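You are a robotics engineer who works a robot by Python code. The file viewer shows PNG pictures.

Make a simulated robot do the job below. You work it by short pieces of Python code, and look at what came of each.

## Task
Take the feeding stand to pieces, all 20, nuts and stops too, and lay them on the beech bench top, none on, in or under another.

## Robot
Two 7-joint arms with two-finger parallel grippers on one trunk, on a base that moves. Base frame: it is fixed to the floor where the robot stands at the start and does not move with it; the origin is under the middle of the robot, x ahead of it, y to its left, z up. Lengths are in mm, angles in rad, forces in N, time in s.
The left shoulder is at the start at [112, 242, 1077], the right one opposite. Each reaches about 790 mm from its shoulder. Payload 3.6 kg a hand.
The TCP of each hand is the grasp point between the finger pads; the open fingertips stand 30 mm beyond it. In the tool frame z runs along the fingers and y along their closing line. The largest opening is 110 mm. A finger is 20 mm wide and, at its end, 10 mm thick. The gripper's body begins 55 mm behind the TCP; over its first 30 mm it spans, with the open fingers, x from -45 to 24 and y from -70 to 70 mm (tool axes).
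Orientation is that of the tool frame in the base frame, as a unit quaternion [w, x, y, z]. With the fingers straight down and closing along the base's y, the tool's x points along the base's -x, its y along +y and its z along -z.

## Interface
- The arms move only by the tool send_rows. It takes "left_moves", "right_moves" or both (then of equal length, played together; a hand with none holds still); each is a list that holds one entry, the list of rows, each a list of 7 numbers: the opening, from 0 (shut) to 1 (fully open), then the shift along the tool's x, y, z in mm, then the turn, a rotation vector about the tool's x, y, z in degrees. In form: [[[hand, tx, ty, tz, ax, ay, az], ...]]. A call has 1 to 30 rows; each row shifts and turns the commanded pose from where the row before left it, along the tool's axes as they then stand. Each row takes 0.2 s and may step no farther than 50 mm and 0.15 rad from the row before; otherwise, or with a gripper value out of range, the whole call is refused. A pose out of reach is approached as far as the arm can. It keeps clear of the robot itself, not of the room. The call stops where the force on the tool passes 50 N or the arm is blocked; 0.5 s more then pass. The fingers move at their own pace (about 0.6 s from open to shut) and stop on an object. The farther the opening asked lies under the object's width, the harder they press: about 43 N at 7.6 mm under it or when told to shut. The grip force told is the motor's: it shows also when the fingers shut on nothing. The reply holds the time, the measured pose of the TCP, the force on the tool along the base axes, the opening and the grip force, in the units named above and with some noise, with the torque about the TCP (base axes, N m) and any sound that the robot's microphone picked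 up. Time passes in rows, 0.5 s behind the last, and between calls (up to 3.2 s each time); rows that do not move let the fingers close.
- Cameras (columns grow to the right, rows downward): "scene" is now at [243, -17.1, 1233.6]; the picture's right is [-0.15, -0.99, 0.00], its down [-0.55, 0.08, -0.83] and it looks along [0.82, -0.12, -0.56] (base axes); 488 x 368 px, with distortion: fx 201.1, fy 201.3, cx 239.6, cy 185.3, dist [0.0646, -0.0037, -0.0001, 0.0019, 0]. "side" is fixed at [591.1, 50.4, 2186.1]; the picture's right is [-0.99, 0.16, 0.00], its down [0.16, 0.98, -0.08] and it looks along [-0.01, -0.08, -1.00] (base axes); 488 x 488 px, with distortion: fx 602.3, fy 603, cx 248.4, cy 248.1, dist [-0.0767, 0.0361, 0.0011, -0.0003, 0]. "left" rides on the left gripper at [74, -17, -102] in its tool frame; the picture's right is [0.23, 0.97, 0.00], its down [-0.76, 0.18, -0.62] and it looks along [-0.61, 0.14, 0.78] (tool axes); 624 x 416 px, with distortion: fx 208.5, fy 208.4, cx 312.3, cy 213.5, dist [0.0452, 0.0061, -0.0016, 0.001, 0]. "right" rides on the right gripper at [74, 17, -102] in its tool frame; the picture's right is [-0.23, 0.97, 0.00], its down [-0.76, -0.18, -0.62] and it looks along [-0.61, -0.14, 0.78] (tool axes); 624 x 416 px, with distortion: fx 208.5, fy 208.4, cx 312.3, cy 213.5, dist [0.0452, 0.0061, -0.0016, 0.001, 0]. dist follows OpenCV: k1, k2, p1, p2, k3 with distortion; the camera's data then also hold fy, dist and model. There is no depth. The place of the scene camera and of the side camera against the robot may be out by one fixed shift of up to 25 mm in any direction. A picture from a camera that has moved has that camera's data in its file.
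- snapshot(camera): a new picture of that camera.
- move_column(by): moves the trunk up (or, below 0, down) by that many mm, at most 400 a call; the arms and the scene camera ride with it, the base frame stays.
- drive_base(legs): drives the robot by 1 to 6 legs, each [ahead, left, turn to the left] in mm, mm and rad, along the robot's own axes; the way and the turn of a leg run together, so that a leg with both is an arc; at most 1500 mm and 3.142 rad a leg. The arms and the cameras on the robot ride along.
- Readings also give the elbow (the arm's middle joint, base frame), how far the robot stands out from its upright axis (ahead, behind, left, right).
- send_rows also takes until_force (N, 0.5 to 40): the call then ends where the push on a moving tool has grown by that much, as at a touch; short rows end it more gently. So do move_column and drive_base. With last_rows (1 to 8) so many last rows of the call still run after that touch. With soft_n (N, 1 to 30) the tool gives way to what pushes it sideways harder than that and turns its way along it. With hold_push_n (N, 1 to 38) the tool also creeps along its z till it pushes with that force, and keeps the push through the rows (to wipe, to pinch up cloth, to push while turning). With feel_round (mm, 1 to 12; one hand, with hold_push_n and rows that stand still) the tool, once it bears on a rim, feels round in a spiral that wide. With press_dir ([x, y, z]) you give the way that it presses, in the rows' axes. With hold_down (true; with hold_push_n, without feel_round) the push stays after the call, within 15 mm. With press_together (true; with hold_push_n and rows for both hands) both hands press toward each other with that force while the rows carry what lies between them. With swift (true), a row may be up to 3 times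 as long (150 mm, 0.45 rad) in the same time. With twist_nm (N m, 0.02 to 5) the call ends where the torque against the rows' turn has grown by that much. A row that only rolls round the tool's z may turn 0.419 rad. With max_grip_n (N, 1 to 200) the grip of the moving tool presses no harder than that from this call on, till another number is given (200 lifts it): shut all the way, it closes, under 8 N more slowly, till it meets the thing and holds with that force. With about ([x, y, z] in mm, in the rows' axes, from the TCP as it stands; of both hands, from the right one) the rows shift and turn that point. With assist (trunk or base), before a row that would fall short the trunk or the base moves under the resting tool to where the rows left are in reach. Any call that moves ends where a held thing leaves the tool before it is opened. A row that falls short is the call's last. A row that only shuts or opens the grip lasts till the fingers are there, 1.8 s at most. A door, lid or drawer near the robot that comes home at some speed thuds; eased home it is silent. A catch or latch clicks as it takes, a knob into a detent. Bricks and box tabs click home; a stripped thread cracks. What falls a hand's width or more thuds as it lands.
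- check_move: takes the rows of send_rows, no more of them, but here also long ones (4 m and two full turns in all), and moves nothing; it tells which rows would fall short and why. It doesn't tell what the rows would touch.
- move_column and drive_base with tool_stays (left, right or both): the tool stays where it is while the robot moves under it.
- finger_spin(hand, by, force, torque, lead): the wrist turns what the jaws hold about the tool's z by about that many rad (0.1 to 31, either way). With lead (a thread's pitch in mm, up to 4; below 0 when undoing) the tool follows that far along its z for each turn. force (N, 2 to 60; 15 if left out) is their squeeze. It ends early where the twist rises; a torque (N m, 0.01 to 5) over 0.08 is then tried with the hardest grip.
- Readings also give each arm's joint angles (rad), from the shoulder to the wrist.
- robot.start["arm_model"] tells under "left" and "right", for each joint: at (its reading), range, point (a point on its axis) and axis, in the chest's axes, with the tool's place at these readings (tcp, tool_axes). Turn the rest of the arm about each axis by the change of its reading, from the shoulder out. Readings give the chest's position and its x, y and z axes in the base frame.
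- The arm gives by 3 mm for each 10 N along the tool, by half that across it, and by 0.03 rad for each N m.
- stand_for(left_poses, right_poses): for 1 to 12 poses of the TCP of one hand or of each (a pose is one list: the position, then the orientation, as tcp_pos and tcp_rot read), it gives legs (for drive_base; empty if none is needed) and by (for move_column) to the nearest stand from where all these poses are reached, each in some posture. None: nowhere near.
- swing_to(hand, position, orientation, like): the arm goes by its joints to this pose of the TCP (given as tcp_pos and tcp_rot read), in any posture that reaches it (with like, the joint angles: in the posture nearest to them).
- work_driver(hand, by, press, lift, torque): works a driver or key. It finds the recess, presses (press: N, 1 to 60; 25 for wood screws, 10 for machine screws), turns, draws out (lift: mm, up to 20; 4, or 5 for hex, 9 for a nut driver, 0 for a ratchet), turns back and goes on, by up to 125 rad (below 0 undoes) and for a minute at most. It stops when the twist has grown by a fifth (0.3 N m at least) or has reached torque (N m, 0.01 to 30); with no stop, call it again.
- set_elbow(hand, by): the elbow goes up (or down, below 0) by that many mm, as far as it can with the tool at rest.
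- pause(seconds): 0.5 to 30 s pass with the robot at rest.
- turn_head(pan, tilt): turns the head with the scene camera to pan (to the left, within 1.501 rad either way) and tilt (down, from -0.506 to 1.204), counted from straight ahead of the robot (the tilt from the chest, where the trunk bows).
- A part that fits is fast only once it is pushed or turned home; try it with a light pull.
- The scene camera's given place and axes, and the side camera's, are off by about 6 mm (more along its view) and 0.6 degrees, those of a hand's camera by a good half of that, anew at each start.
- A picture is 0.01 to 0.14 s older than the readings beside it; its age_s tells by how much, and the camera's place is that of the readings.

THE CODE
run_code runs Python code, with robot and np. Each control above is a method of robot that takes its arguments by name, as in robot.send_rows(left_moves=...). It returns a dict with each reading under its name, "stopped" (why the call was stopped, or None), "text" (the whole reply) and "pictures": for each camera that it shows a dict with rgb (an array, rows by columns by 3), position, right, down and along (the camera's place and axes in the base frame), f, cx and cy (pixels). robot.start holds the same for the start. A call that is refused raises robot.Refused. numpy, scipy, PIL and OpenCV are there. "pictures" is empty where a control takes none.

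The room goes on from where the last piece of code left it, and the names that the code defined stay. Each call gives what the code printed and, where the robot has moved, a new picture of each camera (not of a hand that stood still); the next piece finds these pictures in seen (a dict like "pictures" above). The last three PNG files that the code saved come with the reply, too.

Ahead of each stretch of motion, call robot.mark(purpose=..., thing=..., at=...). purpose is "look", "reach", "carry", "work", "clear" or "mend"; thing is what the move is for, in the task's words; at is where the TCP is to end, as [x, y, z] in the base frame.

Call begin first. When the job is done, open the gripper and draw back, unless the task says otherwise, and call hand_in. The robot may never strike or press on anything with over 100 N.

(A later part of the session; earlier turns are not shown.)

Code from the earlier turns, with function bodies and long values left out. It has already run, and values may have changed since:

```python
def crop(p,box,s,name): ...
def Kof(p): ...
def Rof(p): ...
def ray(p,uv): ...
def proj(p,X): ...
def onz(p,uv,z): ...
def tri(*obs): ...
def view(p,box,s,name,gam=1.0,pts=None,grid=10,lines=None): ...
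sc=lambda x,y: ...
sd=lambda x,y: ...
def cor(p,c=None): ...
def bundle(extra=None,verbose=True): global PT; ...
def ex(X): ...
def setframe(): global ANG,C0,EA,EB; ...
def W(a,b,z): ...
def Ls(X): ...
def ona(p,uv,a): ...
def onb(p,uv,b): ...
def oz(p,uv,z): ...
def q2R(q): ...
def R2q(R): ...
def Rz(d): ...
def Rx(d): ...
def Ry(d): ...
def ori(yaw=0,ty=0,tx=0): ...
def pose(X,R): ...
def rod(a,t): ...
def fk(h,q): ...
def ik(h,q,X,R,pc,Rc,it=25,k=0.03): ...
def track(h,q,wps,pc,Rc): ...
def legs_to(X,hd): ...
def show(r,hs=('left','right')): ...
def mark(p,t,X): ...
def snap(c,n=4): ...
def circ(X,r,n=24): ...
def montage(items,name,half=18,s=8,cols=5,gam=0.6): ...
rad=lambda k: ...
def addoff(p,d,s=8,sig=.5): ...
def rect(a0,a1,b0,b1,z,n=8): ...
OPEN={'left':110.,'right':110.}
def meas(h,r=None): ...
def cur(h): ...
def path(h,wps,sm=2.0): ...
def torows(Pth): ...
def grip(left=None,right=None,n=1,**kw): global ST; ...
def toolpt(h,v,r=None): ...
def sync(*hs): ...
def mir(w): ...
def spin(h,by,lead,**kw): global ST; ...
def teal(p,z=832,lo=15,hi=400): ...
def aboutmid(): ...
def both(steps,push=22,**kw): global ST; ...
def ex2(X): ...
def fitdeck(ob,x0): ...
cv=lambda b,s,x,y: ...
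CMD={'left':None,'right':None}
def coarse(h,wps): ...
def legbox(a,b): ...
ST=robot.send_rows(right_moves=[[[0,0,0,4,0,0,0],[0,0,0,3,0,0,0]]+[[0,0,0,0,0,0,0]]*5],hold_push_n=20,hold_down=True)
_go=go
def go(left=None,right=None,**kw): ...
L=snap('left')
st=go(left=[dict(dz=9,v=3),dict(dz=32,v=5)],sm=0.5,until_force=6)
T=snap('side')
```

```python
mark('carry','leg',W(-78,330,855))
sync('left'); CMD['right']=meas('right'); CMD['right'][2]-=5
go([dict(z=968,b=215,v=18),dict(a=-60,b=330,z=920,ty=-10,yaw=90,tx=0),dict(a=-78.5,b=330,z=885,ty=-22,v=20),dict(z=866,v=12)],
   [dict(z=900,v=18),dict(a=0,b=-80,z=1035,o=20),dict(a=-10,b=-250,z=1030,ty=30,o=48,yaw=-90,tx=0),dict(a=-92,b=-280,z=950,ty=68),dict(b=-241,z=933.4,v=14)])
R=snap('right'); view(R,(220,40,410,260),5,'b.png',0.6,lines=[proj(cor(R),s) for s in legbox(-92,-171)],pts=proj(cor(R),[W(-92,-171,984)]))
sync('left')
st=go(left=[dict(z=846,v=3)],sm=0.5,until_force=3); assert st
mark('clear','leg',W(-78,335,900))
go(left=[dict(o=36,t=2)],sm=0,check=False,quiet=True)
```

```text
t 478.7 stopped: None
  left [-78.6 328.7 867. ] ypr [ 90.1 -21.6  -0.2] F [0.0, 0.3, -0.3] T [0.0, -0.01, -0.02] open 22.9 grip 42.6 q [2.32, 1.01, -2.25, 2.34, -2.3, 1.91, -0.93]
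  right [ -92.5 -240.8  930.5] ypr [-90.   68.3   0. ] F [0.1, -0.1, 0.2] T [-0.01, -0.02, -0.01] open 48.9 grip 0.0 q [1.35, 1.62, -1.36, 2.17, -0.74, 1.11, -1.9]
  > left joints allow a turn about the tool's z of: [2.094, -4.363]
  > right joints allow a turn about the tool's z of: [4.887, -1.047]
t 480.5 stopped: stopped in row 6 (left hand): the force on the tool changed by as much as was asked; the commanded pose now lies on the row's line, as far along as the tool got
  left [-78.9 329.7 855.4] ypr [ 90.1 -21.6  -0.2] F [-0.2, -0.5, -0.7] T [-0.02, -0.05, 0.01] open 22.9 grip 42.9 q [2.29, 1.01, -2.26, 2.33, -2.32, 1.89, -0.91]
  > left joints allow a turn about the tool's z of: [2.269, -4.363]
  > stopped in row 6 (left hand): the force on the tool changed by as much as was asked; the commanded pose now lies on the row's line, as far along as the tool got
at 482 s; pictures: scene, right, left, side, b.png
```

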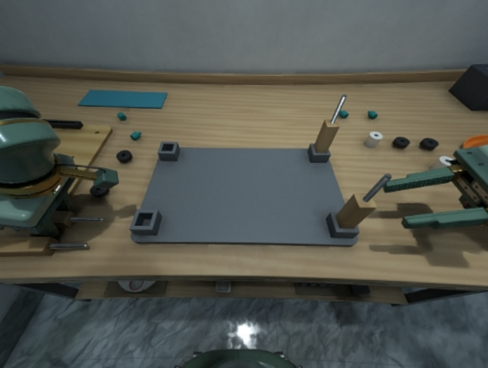

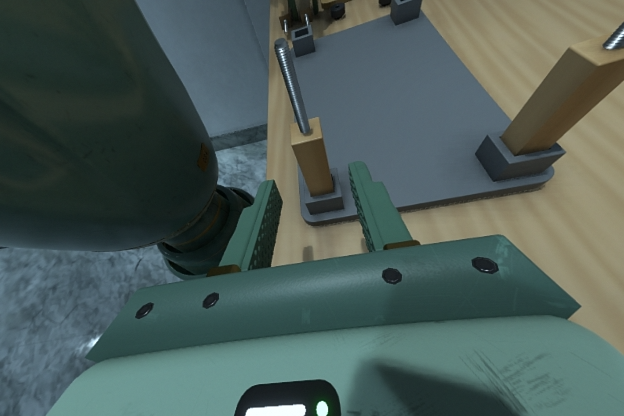

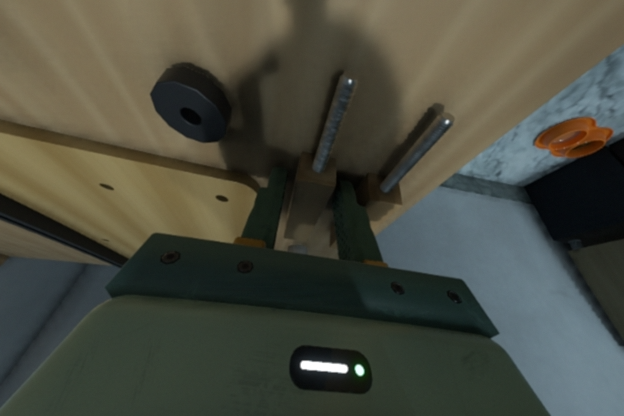

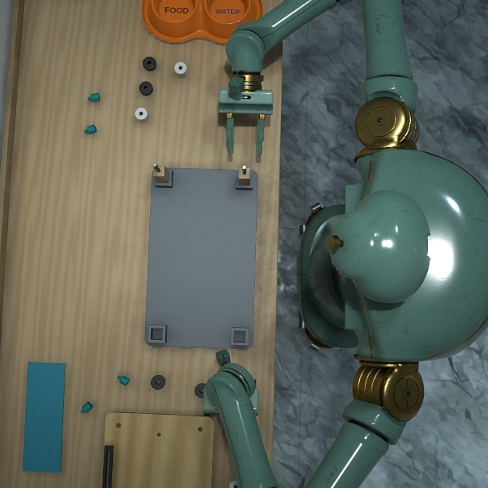

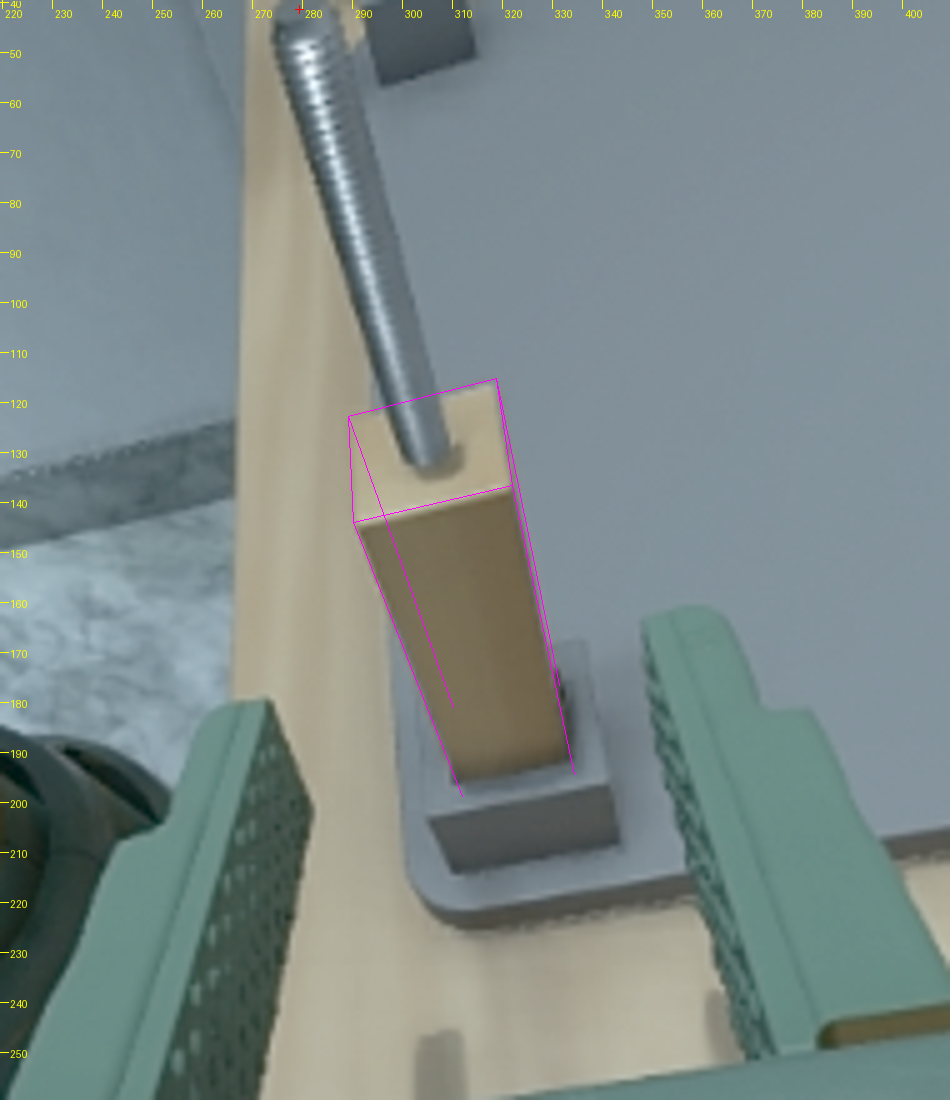

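```python
mark('reach','leg',W(-92,-194,914))
sync()
go([dict(z=900,v=15),dict(a=-65,b=350,z=1040,ty=0,o=60,v=32)],[dict(a=-92,b=-194,z=914.4,v=10)])
grip(right=0,max_grip_n=200)
mark('work','leg',W(-92,-194,955))
st=go(right=[dict(dz=9,v=3),dict(dz=32,v=5)],sm=0.5,until_force=7); assert not st
assert abs(ST['right_contact_force'][2])<2.5
mark('carry','leg',W(-80,-340,855))
sync('right')
go(right=[dict(z=968,b=-215,v=18),dict(a=-80,b=-335,z=915,ty=-10,yaw=-90,tx=0),dict(b=-340,z=885,ty=-22,v=20),dict(z=865,v=12)])
st=go(right=[dict(z=846,v=3)],sm=0.5,until_force=3); assert st
mark('clear','leg',W(-80,-340,897))
go(right=[dict(o=40,t=2)],sm=0,check=False,quiet=True)
mark('reach','leg',W(88.5,-194,914))
sync('right')
go(right=[dict(z=897,v=15),dict(a=10,b=-325,z=960,ty=30,o=48,yaw=-90,tx=0),dict(a=88.5,b=-275,z=948,ty=68),dict(b=-241,z=933.4,v=14)])
R=snap('right'); view(R,(220,40,410,260),5,'b.png',0.6,lines=[proj(cor(R),s) for s in legbox(88.5,-171.5)],pts=proj(cor(R),[W(88.5,-171.5,984)]))
```

```text
t 484.0 stopped: None
  left [ -64.6  349.3 1042.4] ypr [90.1 -0.3 -0.4] F [0.3, -0.9, 0.0] T [0.0, 0.04, 0.01] open 58.8 grip 0.0 q [2.67, 1.23, -1.99, 2.08, -1.95, 2.24, -1.54]
  right [ -92.4 -195.7  913.7] ypr [-90.   68.3   0. ] F [-0.2, 0.5, 0.4] T [-0.02, -0.02, -0.01] open 48.9 grip 0.0 q [1.31, 1.51, -1.37, 2.24, -0.78, 0.91, -1.76]
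  > left joints allow a turn about the tool's z of: [1.396, -4.887]
  > right joints allow a turn about the tool's z of: [4.712, -1.222]
t 484.5 stopped: None
  right [ -92.5 -195.8  913.7] ypr [-90.4  68.3   0.3] F [-0.6, 0.0, 0.0] T [-0.03, 0.05, 0.0] open 22.9 grip 42.5 q [1.31, 1.51, -1.37, 2.24, -0.78, 0.92, -1.75]
  > left_mean force: [-0.12, -0.19, -0.2]
  > right_mean force: [0.22, 0.09, -0.05]
  > right joints allow a turn about the tool's z of: [4.712, -1.222]
t 487.0 stopped: None
  right [ -91.6 -195.9  954.4] ypr [-90.   68.2   0. ] F [-0.5, -0.6, -0.8] T [-0.02, 0.04, -0.01] open 22.9 grip 43.1 q [1.38, 1.54, -1.29, 2.27, -0.78, 0.97, -1.65]
  > right joints allow a turn about the tool's z of: [4.538, -1.222]
t 490.7 stopped: None
  right [ -79.  -341.6  866.3] ypr [-90.3 -21.5  -0.2] F [0.8, -0.7, -0.5] T [0.01, 0.01, 0.03] open 22.8 grip 42.9 q [1.78, 1.24, -1.64, 2.36, -2.69, 2.33, -1.31]
  > right joints allow a turn about the tool's z of: [4.363, -2.094]
t 492.2 stopped: stopped in row 5 (right hand): the force on the tool changed by as much as was asked; the commanded pose now lies on the row's line, as far along as the tool got
  right [ -79.5 -340.3  856.5] ypr [-90.2 -21.9  -0.1] F [0.4, 0.3, -0.8] T [0.02, 0.0, -0.04] open 22.8 grip 42.9 q [1.76, 1.23, -1.65, 2.35, -2.71, 2.32, -1.29]
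  > right joints allow a turn about the tool's z of: [4.363, -2.094]
  > stopped in row 5 (right hand): the force on the tool changed by as much as was asked; the commanded pose now lies on the row's line, as far along as the tool got
t 497.1 stopped: None
  right [  88.2 -240.2  933.3] ypr [-90.4  68.3   0.7] F [-0.2, 0.4, 1.2] T [-0.03, 0.03, 0.01] open 49.0 grip 0.1 q [1.44, 1.06, -1.21, 1.44, -1.01, 1.47, -1.87]
  > right joints allow a turn about the tool's z of: [5.411, -1.222]
at 497 s; pictures: scene, right, left, side, b.png
```

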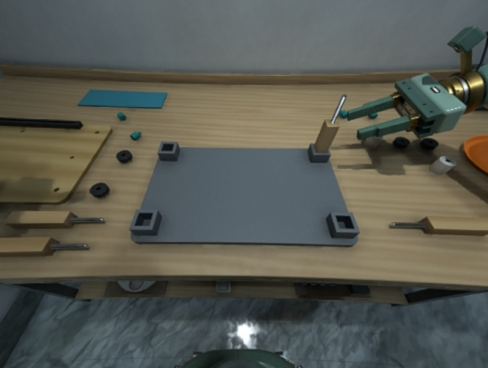

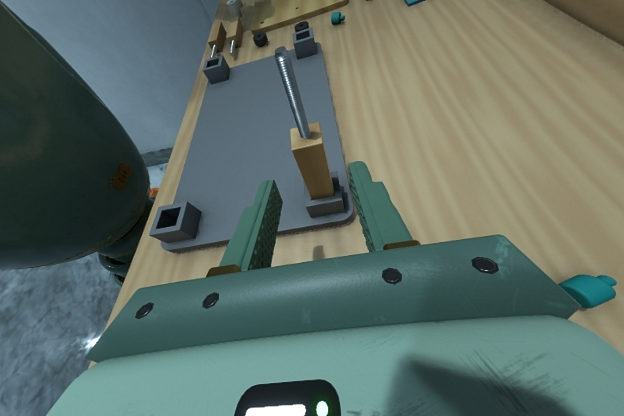

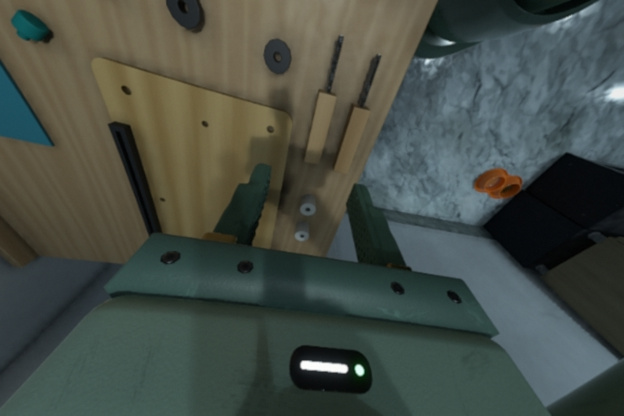

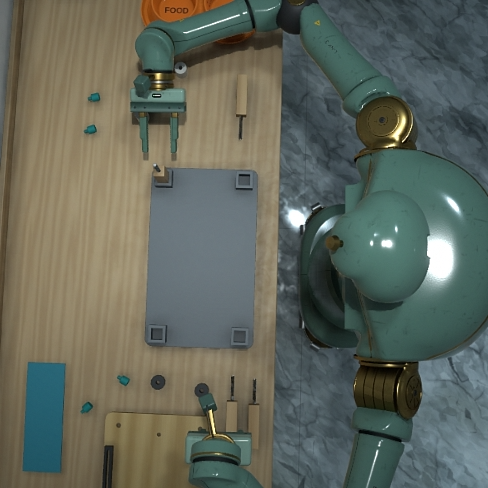

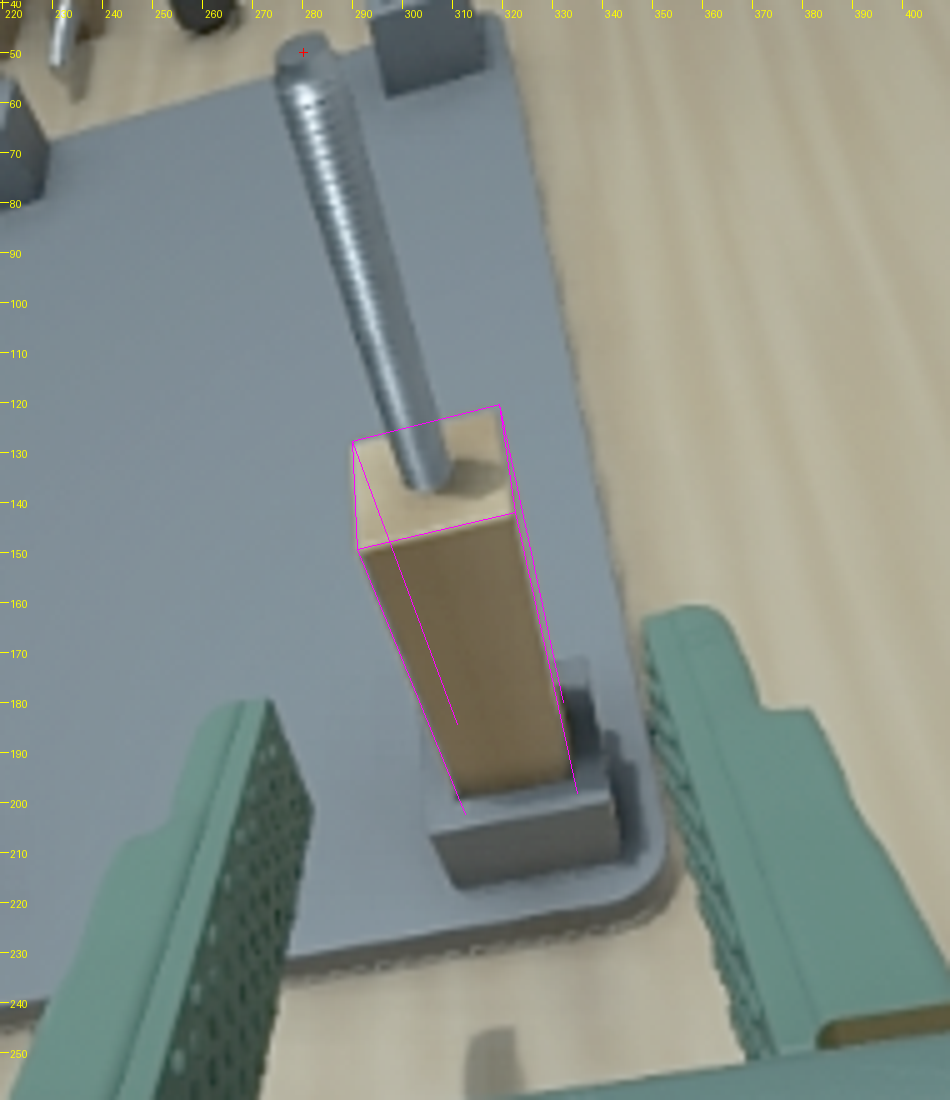

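```python
sync('right')
go(right=[dict(a=88.5,b=-194.5,z=914.4,v=14)],sm=1.5)
grip(right=0)
mark('work','leg',W(88.5,-194,955))
st=go(right=[dict(dz=9,v=3),dict(dz=32,v=5)],sm=0.5,until_force=7); assert not st
assert abs(ST['right_contact_force'][2])<2.5
mark('carry','leg',W(-10,-330,855))
sync('right')
go(right=[dict(z=968,b=-215,v=18),dict(a=0,b=-325,z=920,ty=-10,yaw=-90,tx=0),dict(a=-10,b=-330,z=885,ty=-22,v=20),dict(z=865,v=12)])
st=go(right=[dict(z=846,v=3)],sm=0.5,until_force=3); assert st
mark('clear','leg',W(-65,-340,1040))
go(right=[dict(o=42,t=2)],sm=0,check=False,quiet=True)
sync('right')
go(right=[dict(z=900,v=15),dict(a=-65,b=-340,z=1040,ty=0,o=60,v=32)])
T=snap('side');S=snap('scene');L=snap('left');R=snap('right'); print(teal(T))
view(S,(0,50,488,300),3.2,'a.png',0.6,grid=0); view(L,(0,0,450,280),3,'b.png',0.6,grid=0); view(R,(170,0,624,330),3,'c.png',0.6,grid=0)
```

```text
t 498.7 stopped: None
  right [  87.9 -194.6  914.9] ypr [-90.4  68.3   0.7] F [-0.8, -0.3, 0.5] T [0.01, -0.03, 0.03] open 49.0 grip 0.0 q [1.39, 1.0, -1.21, 1.51, -1.01, 1.32, -1.78]
  > right joints allow a turn about the tool's z of: [5.411, -1.222]
t 499.5 stopped: None
  right [  88.  -194.5  915.3] ypr [-90.5  68.3   0.8] F [-0.3, -0.4, 1.0] T [0.02, -0.01, 0.02] open 23.0 grip 43.2 q [1.39, 1.0, -1.21, 1.51, -1.01, 1.32, -1.78]
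  > left_mean force: [0.09, 0.09, -0.18]
  > right_mean force: [0.06, -0.08, 0.55]
  > right joints allow a turn about the tool's z of: [5.411, -1.222]
t 501.9 stopped: None
  right [  88.9 -195.7  955.3] ypr [-90.5  68.1   0.7] F [0.5, -0.3, -0.1] T [0.01, 0.06, 0.01] open 23.0 grip 42.8 q [1.46, 1.01, -1.18, 1.53, -1.03, 1.36, -1.7]
  > right joints allow a turn about the tool's z of: [5.236, -1.396]
t 505.8 stopped: None
  right [ -10.3 -329.1  865.1] ypr [-90.2 -21.9  -0.1] F [-0.2, -0.2, -0.4] T [0.03, -0.02, -0.02] open 22.9 grip 43.5 q [1.98, 1.05, -1.86, 2.09, -2.52, 2.14, -1.26]
  > right joints allow a turn about the tool's z of: [4.538, -1.92]
t 507.4 stopped: stopped in row 6 (right hand): the force on the tool changed by as much as was asked; the commanded pose now lies on the row's line, as far along as the tool got
  right [ -11.2 -330.2  856.1] ypr [-89.9 -21.8  -0. ] F [0.7, -0.5, -1.1] T [0.02, 0.02, 0.02] open 22.9 grip 42.8 q [1.96, 1.05, -1.86, 2.09, -2.53, 2.12, -1.24]
  > right joints allow a turn about the tool's z of: [4.538, -2.094]
  > stopped in row 6 (right hand): the force on the tool changed by as much as was asked; the commanded pose now lies on the row's line, as far along as the tool got
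t 510.5 stopped: None
  right [ -65.9 -338.8 1040.7] ypr [-89.6  -0.2  -0. ] F [0.6, -0.1, 0.0] T [0.04, -0.03, -0.03] open 59.7 grip 0.0 q [2.37, 1.3, -1.63, 2.11, -2.13, 2.42, -1.64]
  > right joints allow a turn about the tool's z of: [4.887, -1.396]
[([94.4, 97.0], 55, [259.7, -360.8, 832.0]), ([90.8, 129.2], 56, [263.5, -284.3, 832.0]), ([123.6, 379.9], 58, [162.1, 278.8, 832.0]), ([86.3, 407.3], 61, [242.6, 341.5, 832.0])]
at 511 s; pictures: scene, right, side, a.png, b.png, c.png
```

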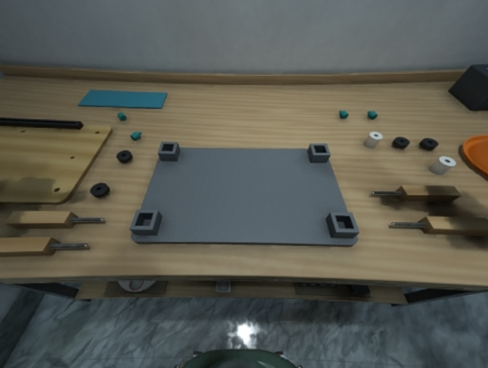

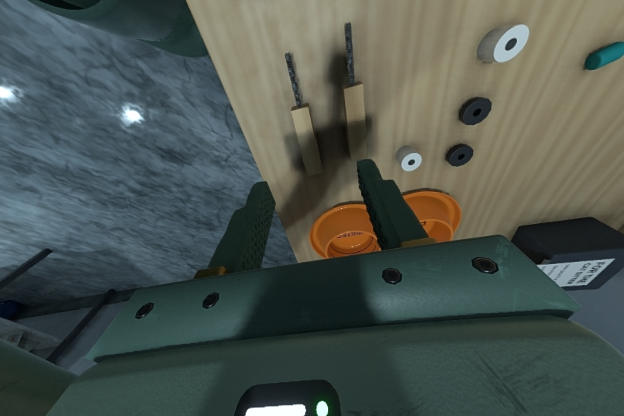

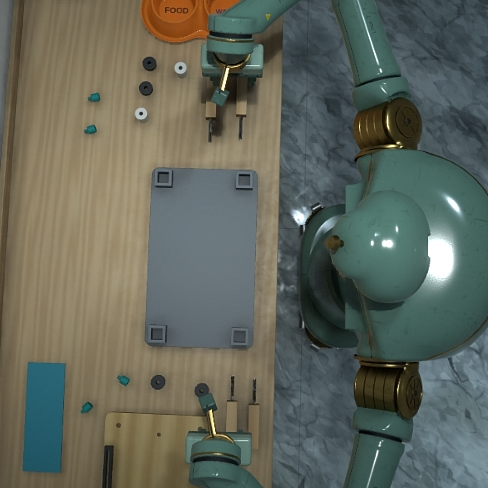

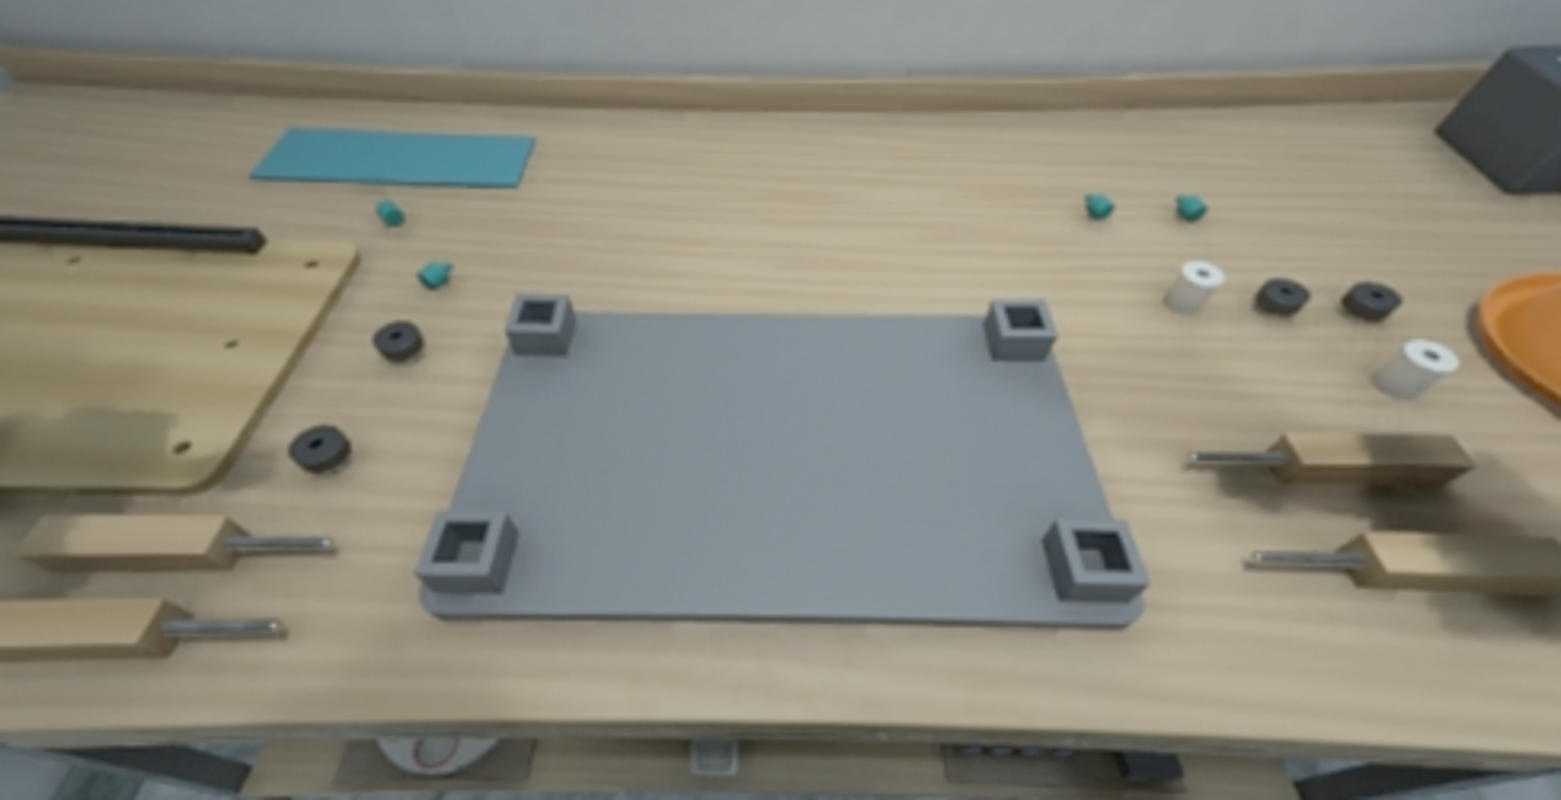

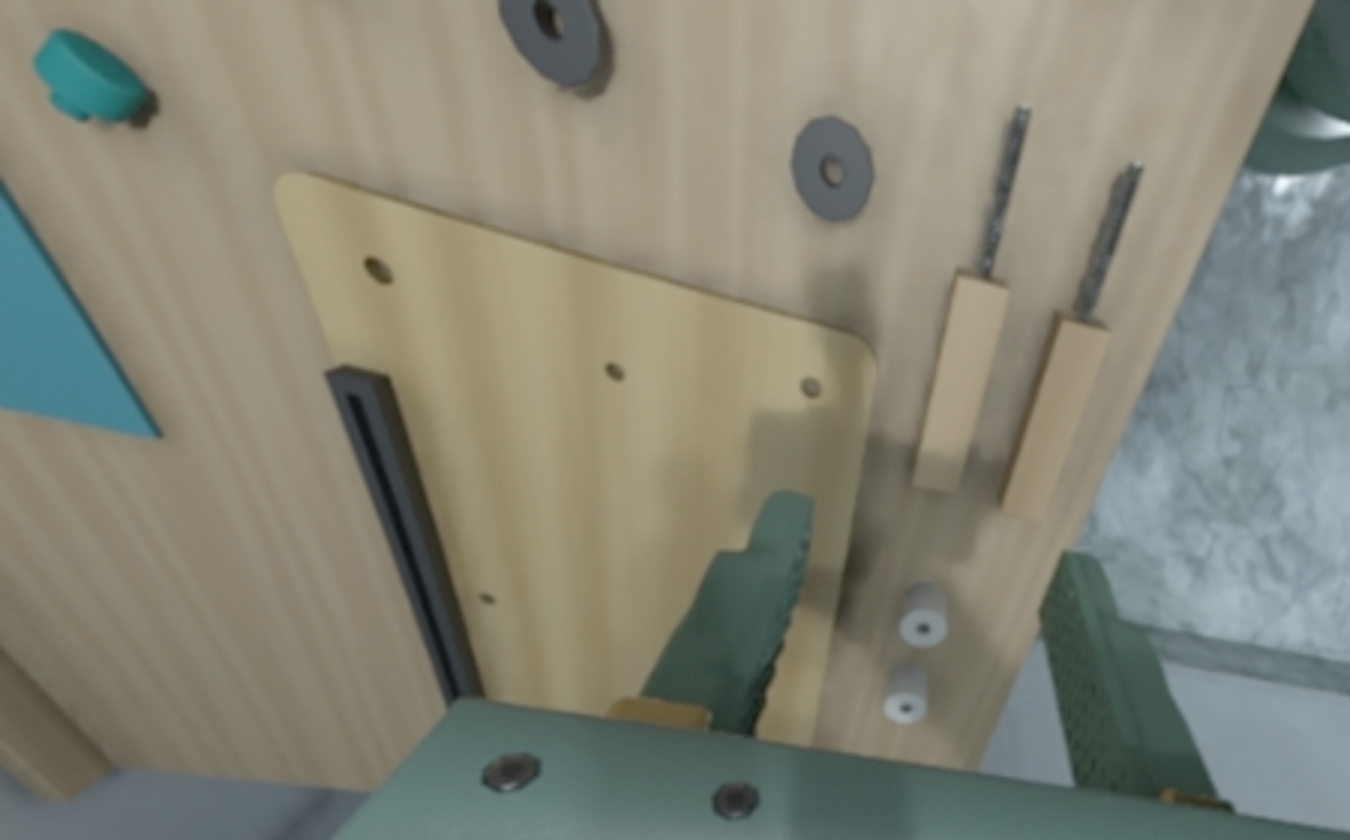

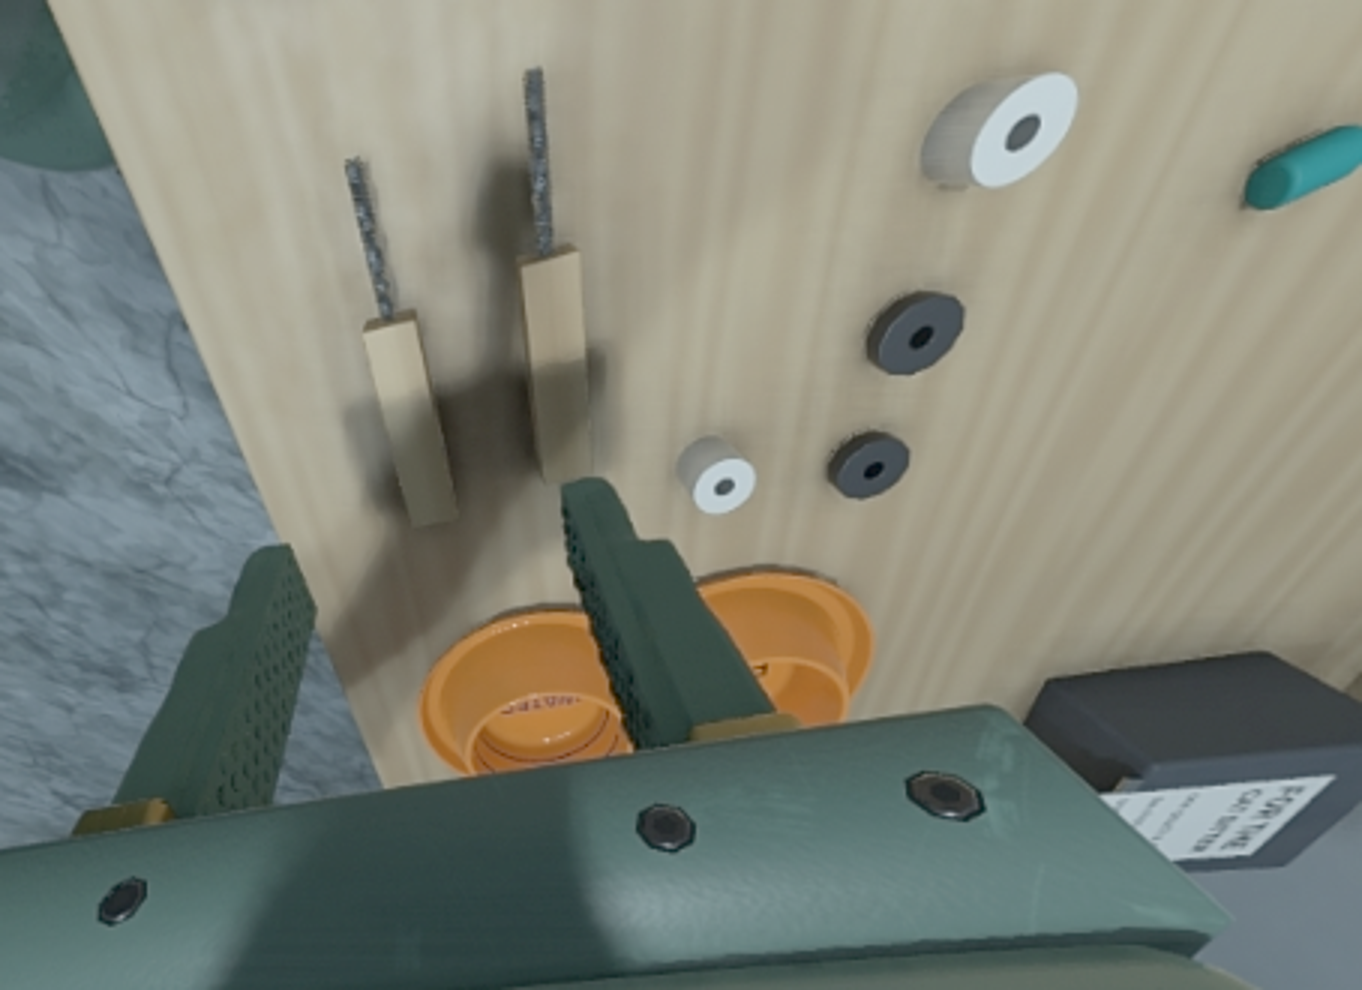

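Request:
hand_in()

```text
Handed in.
```

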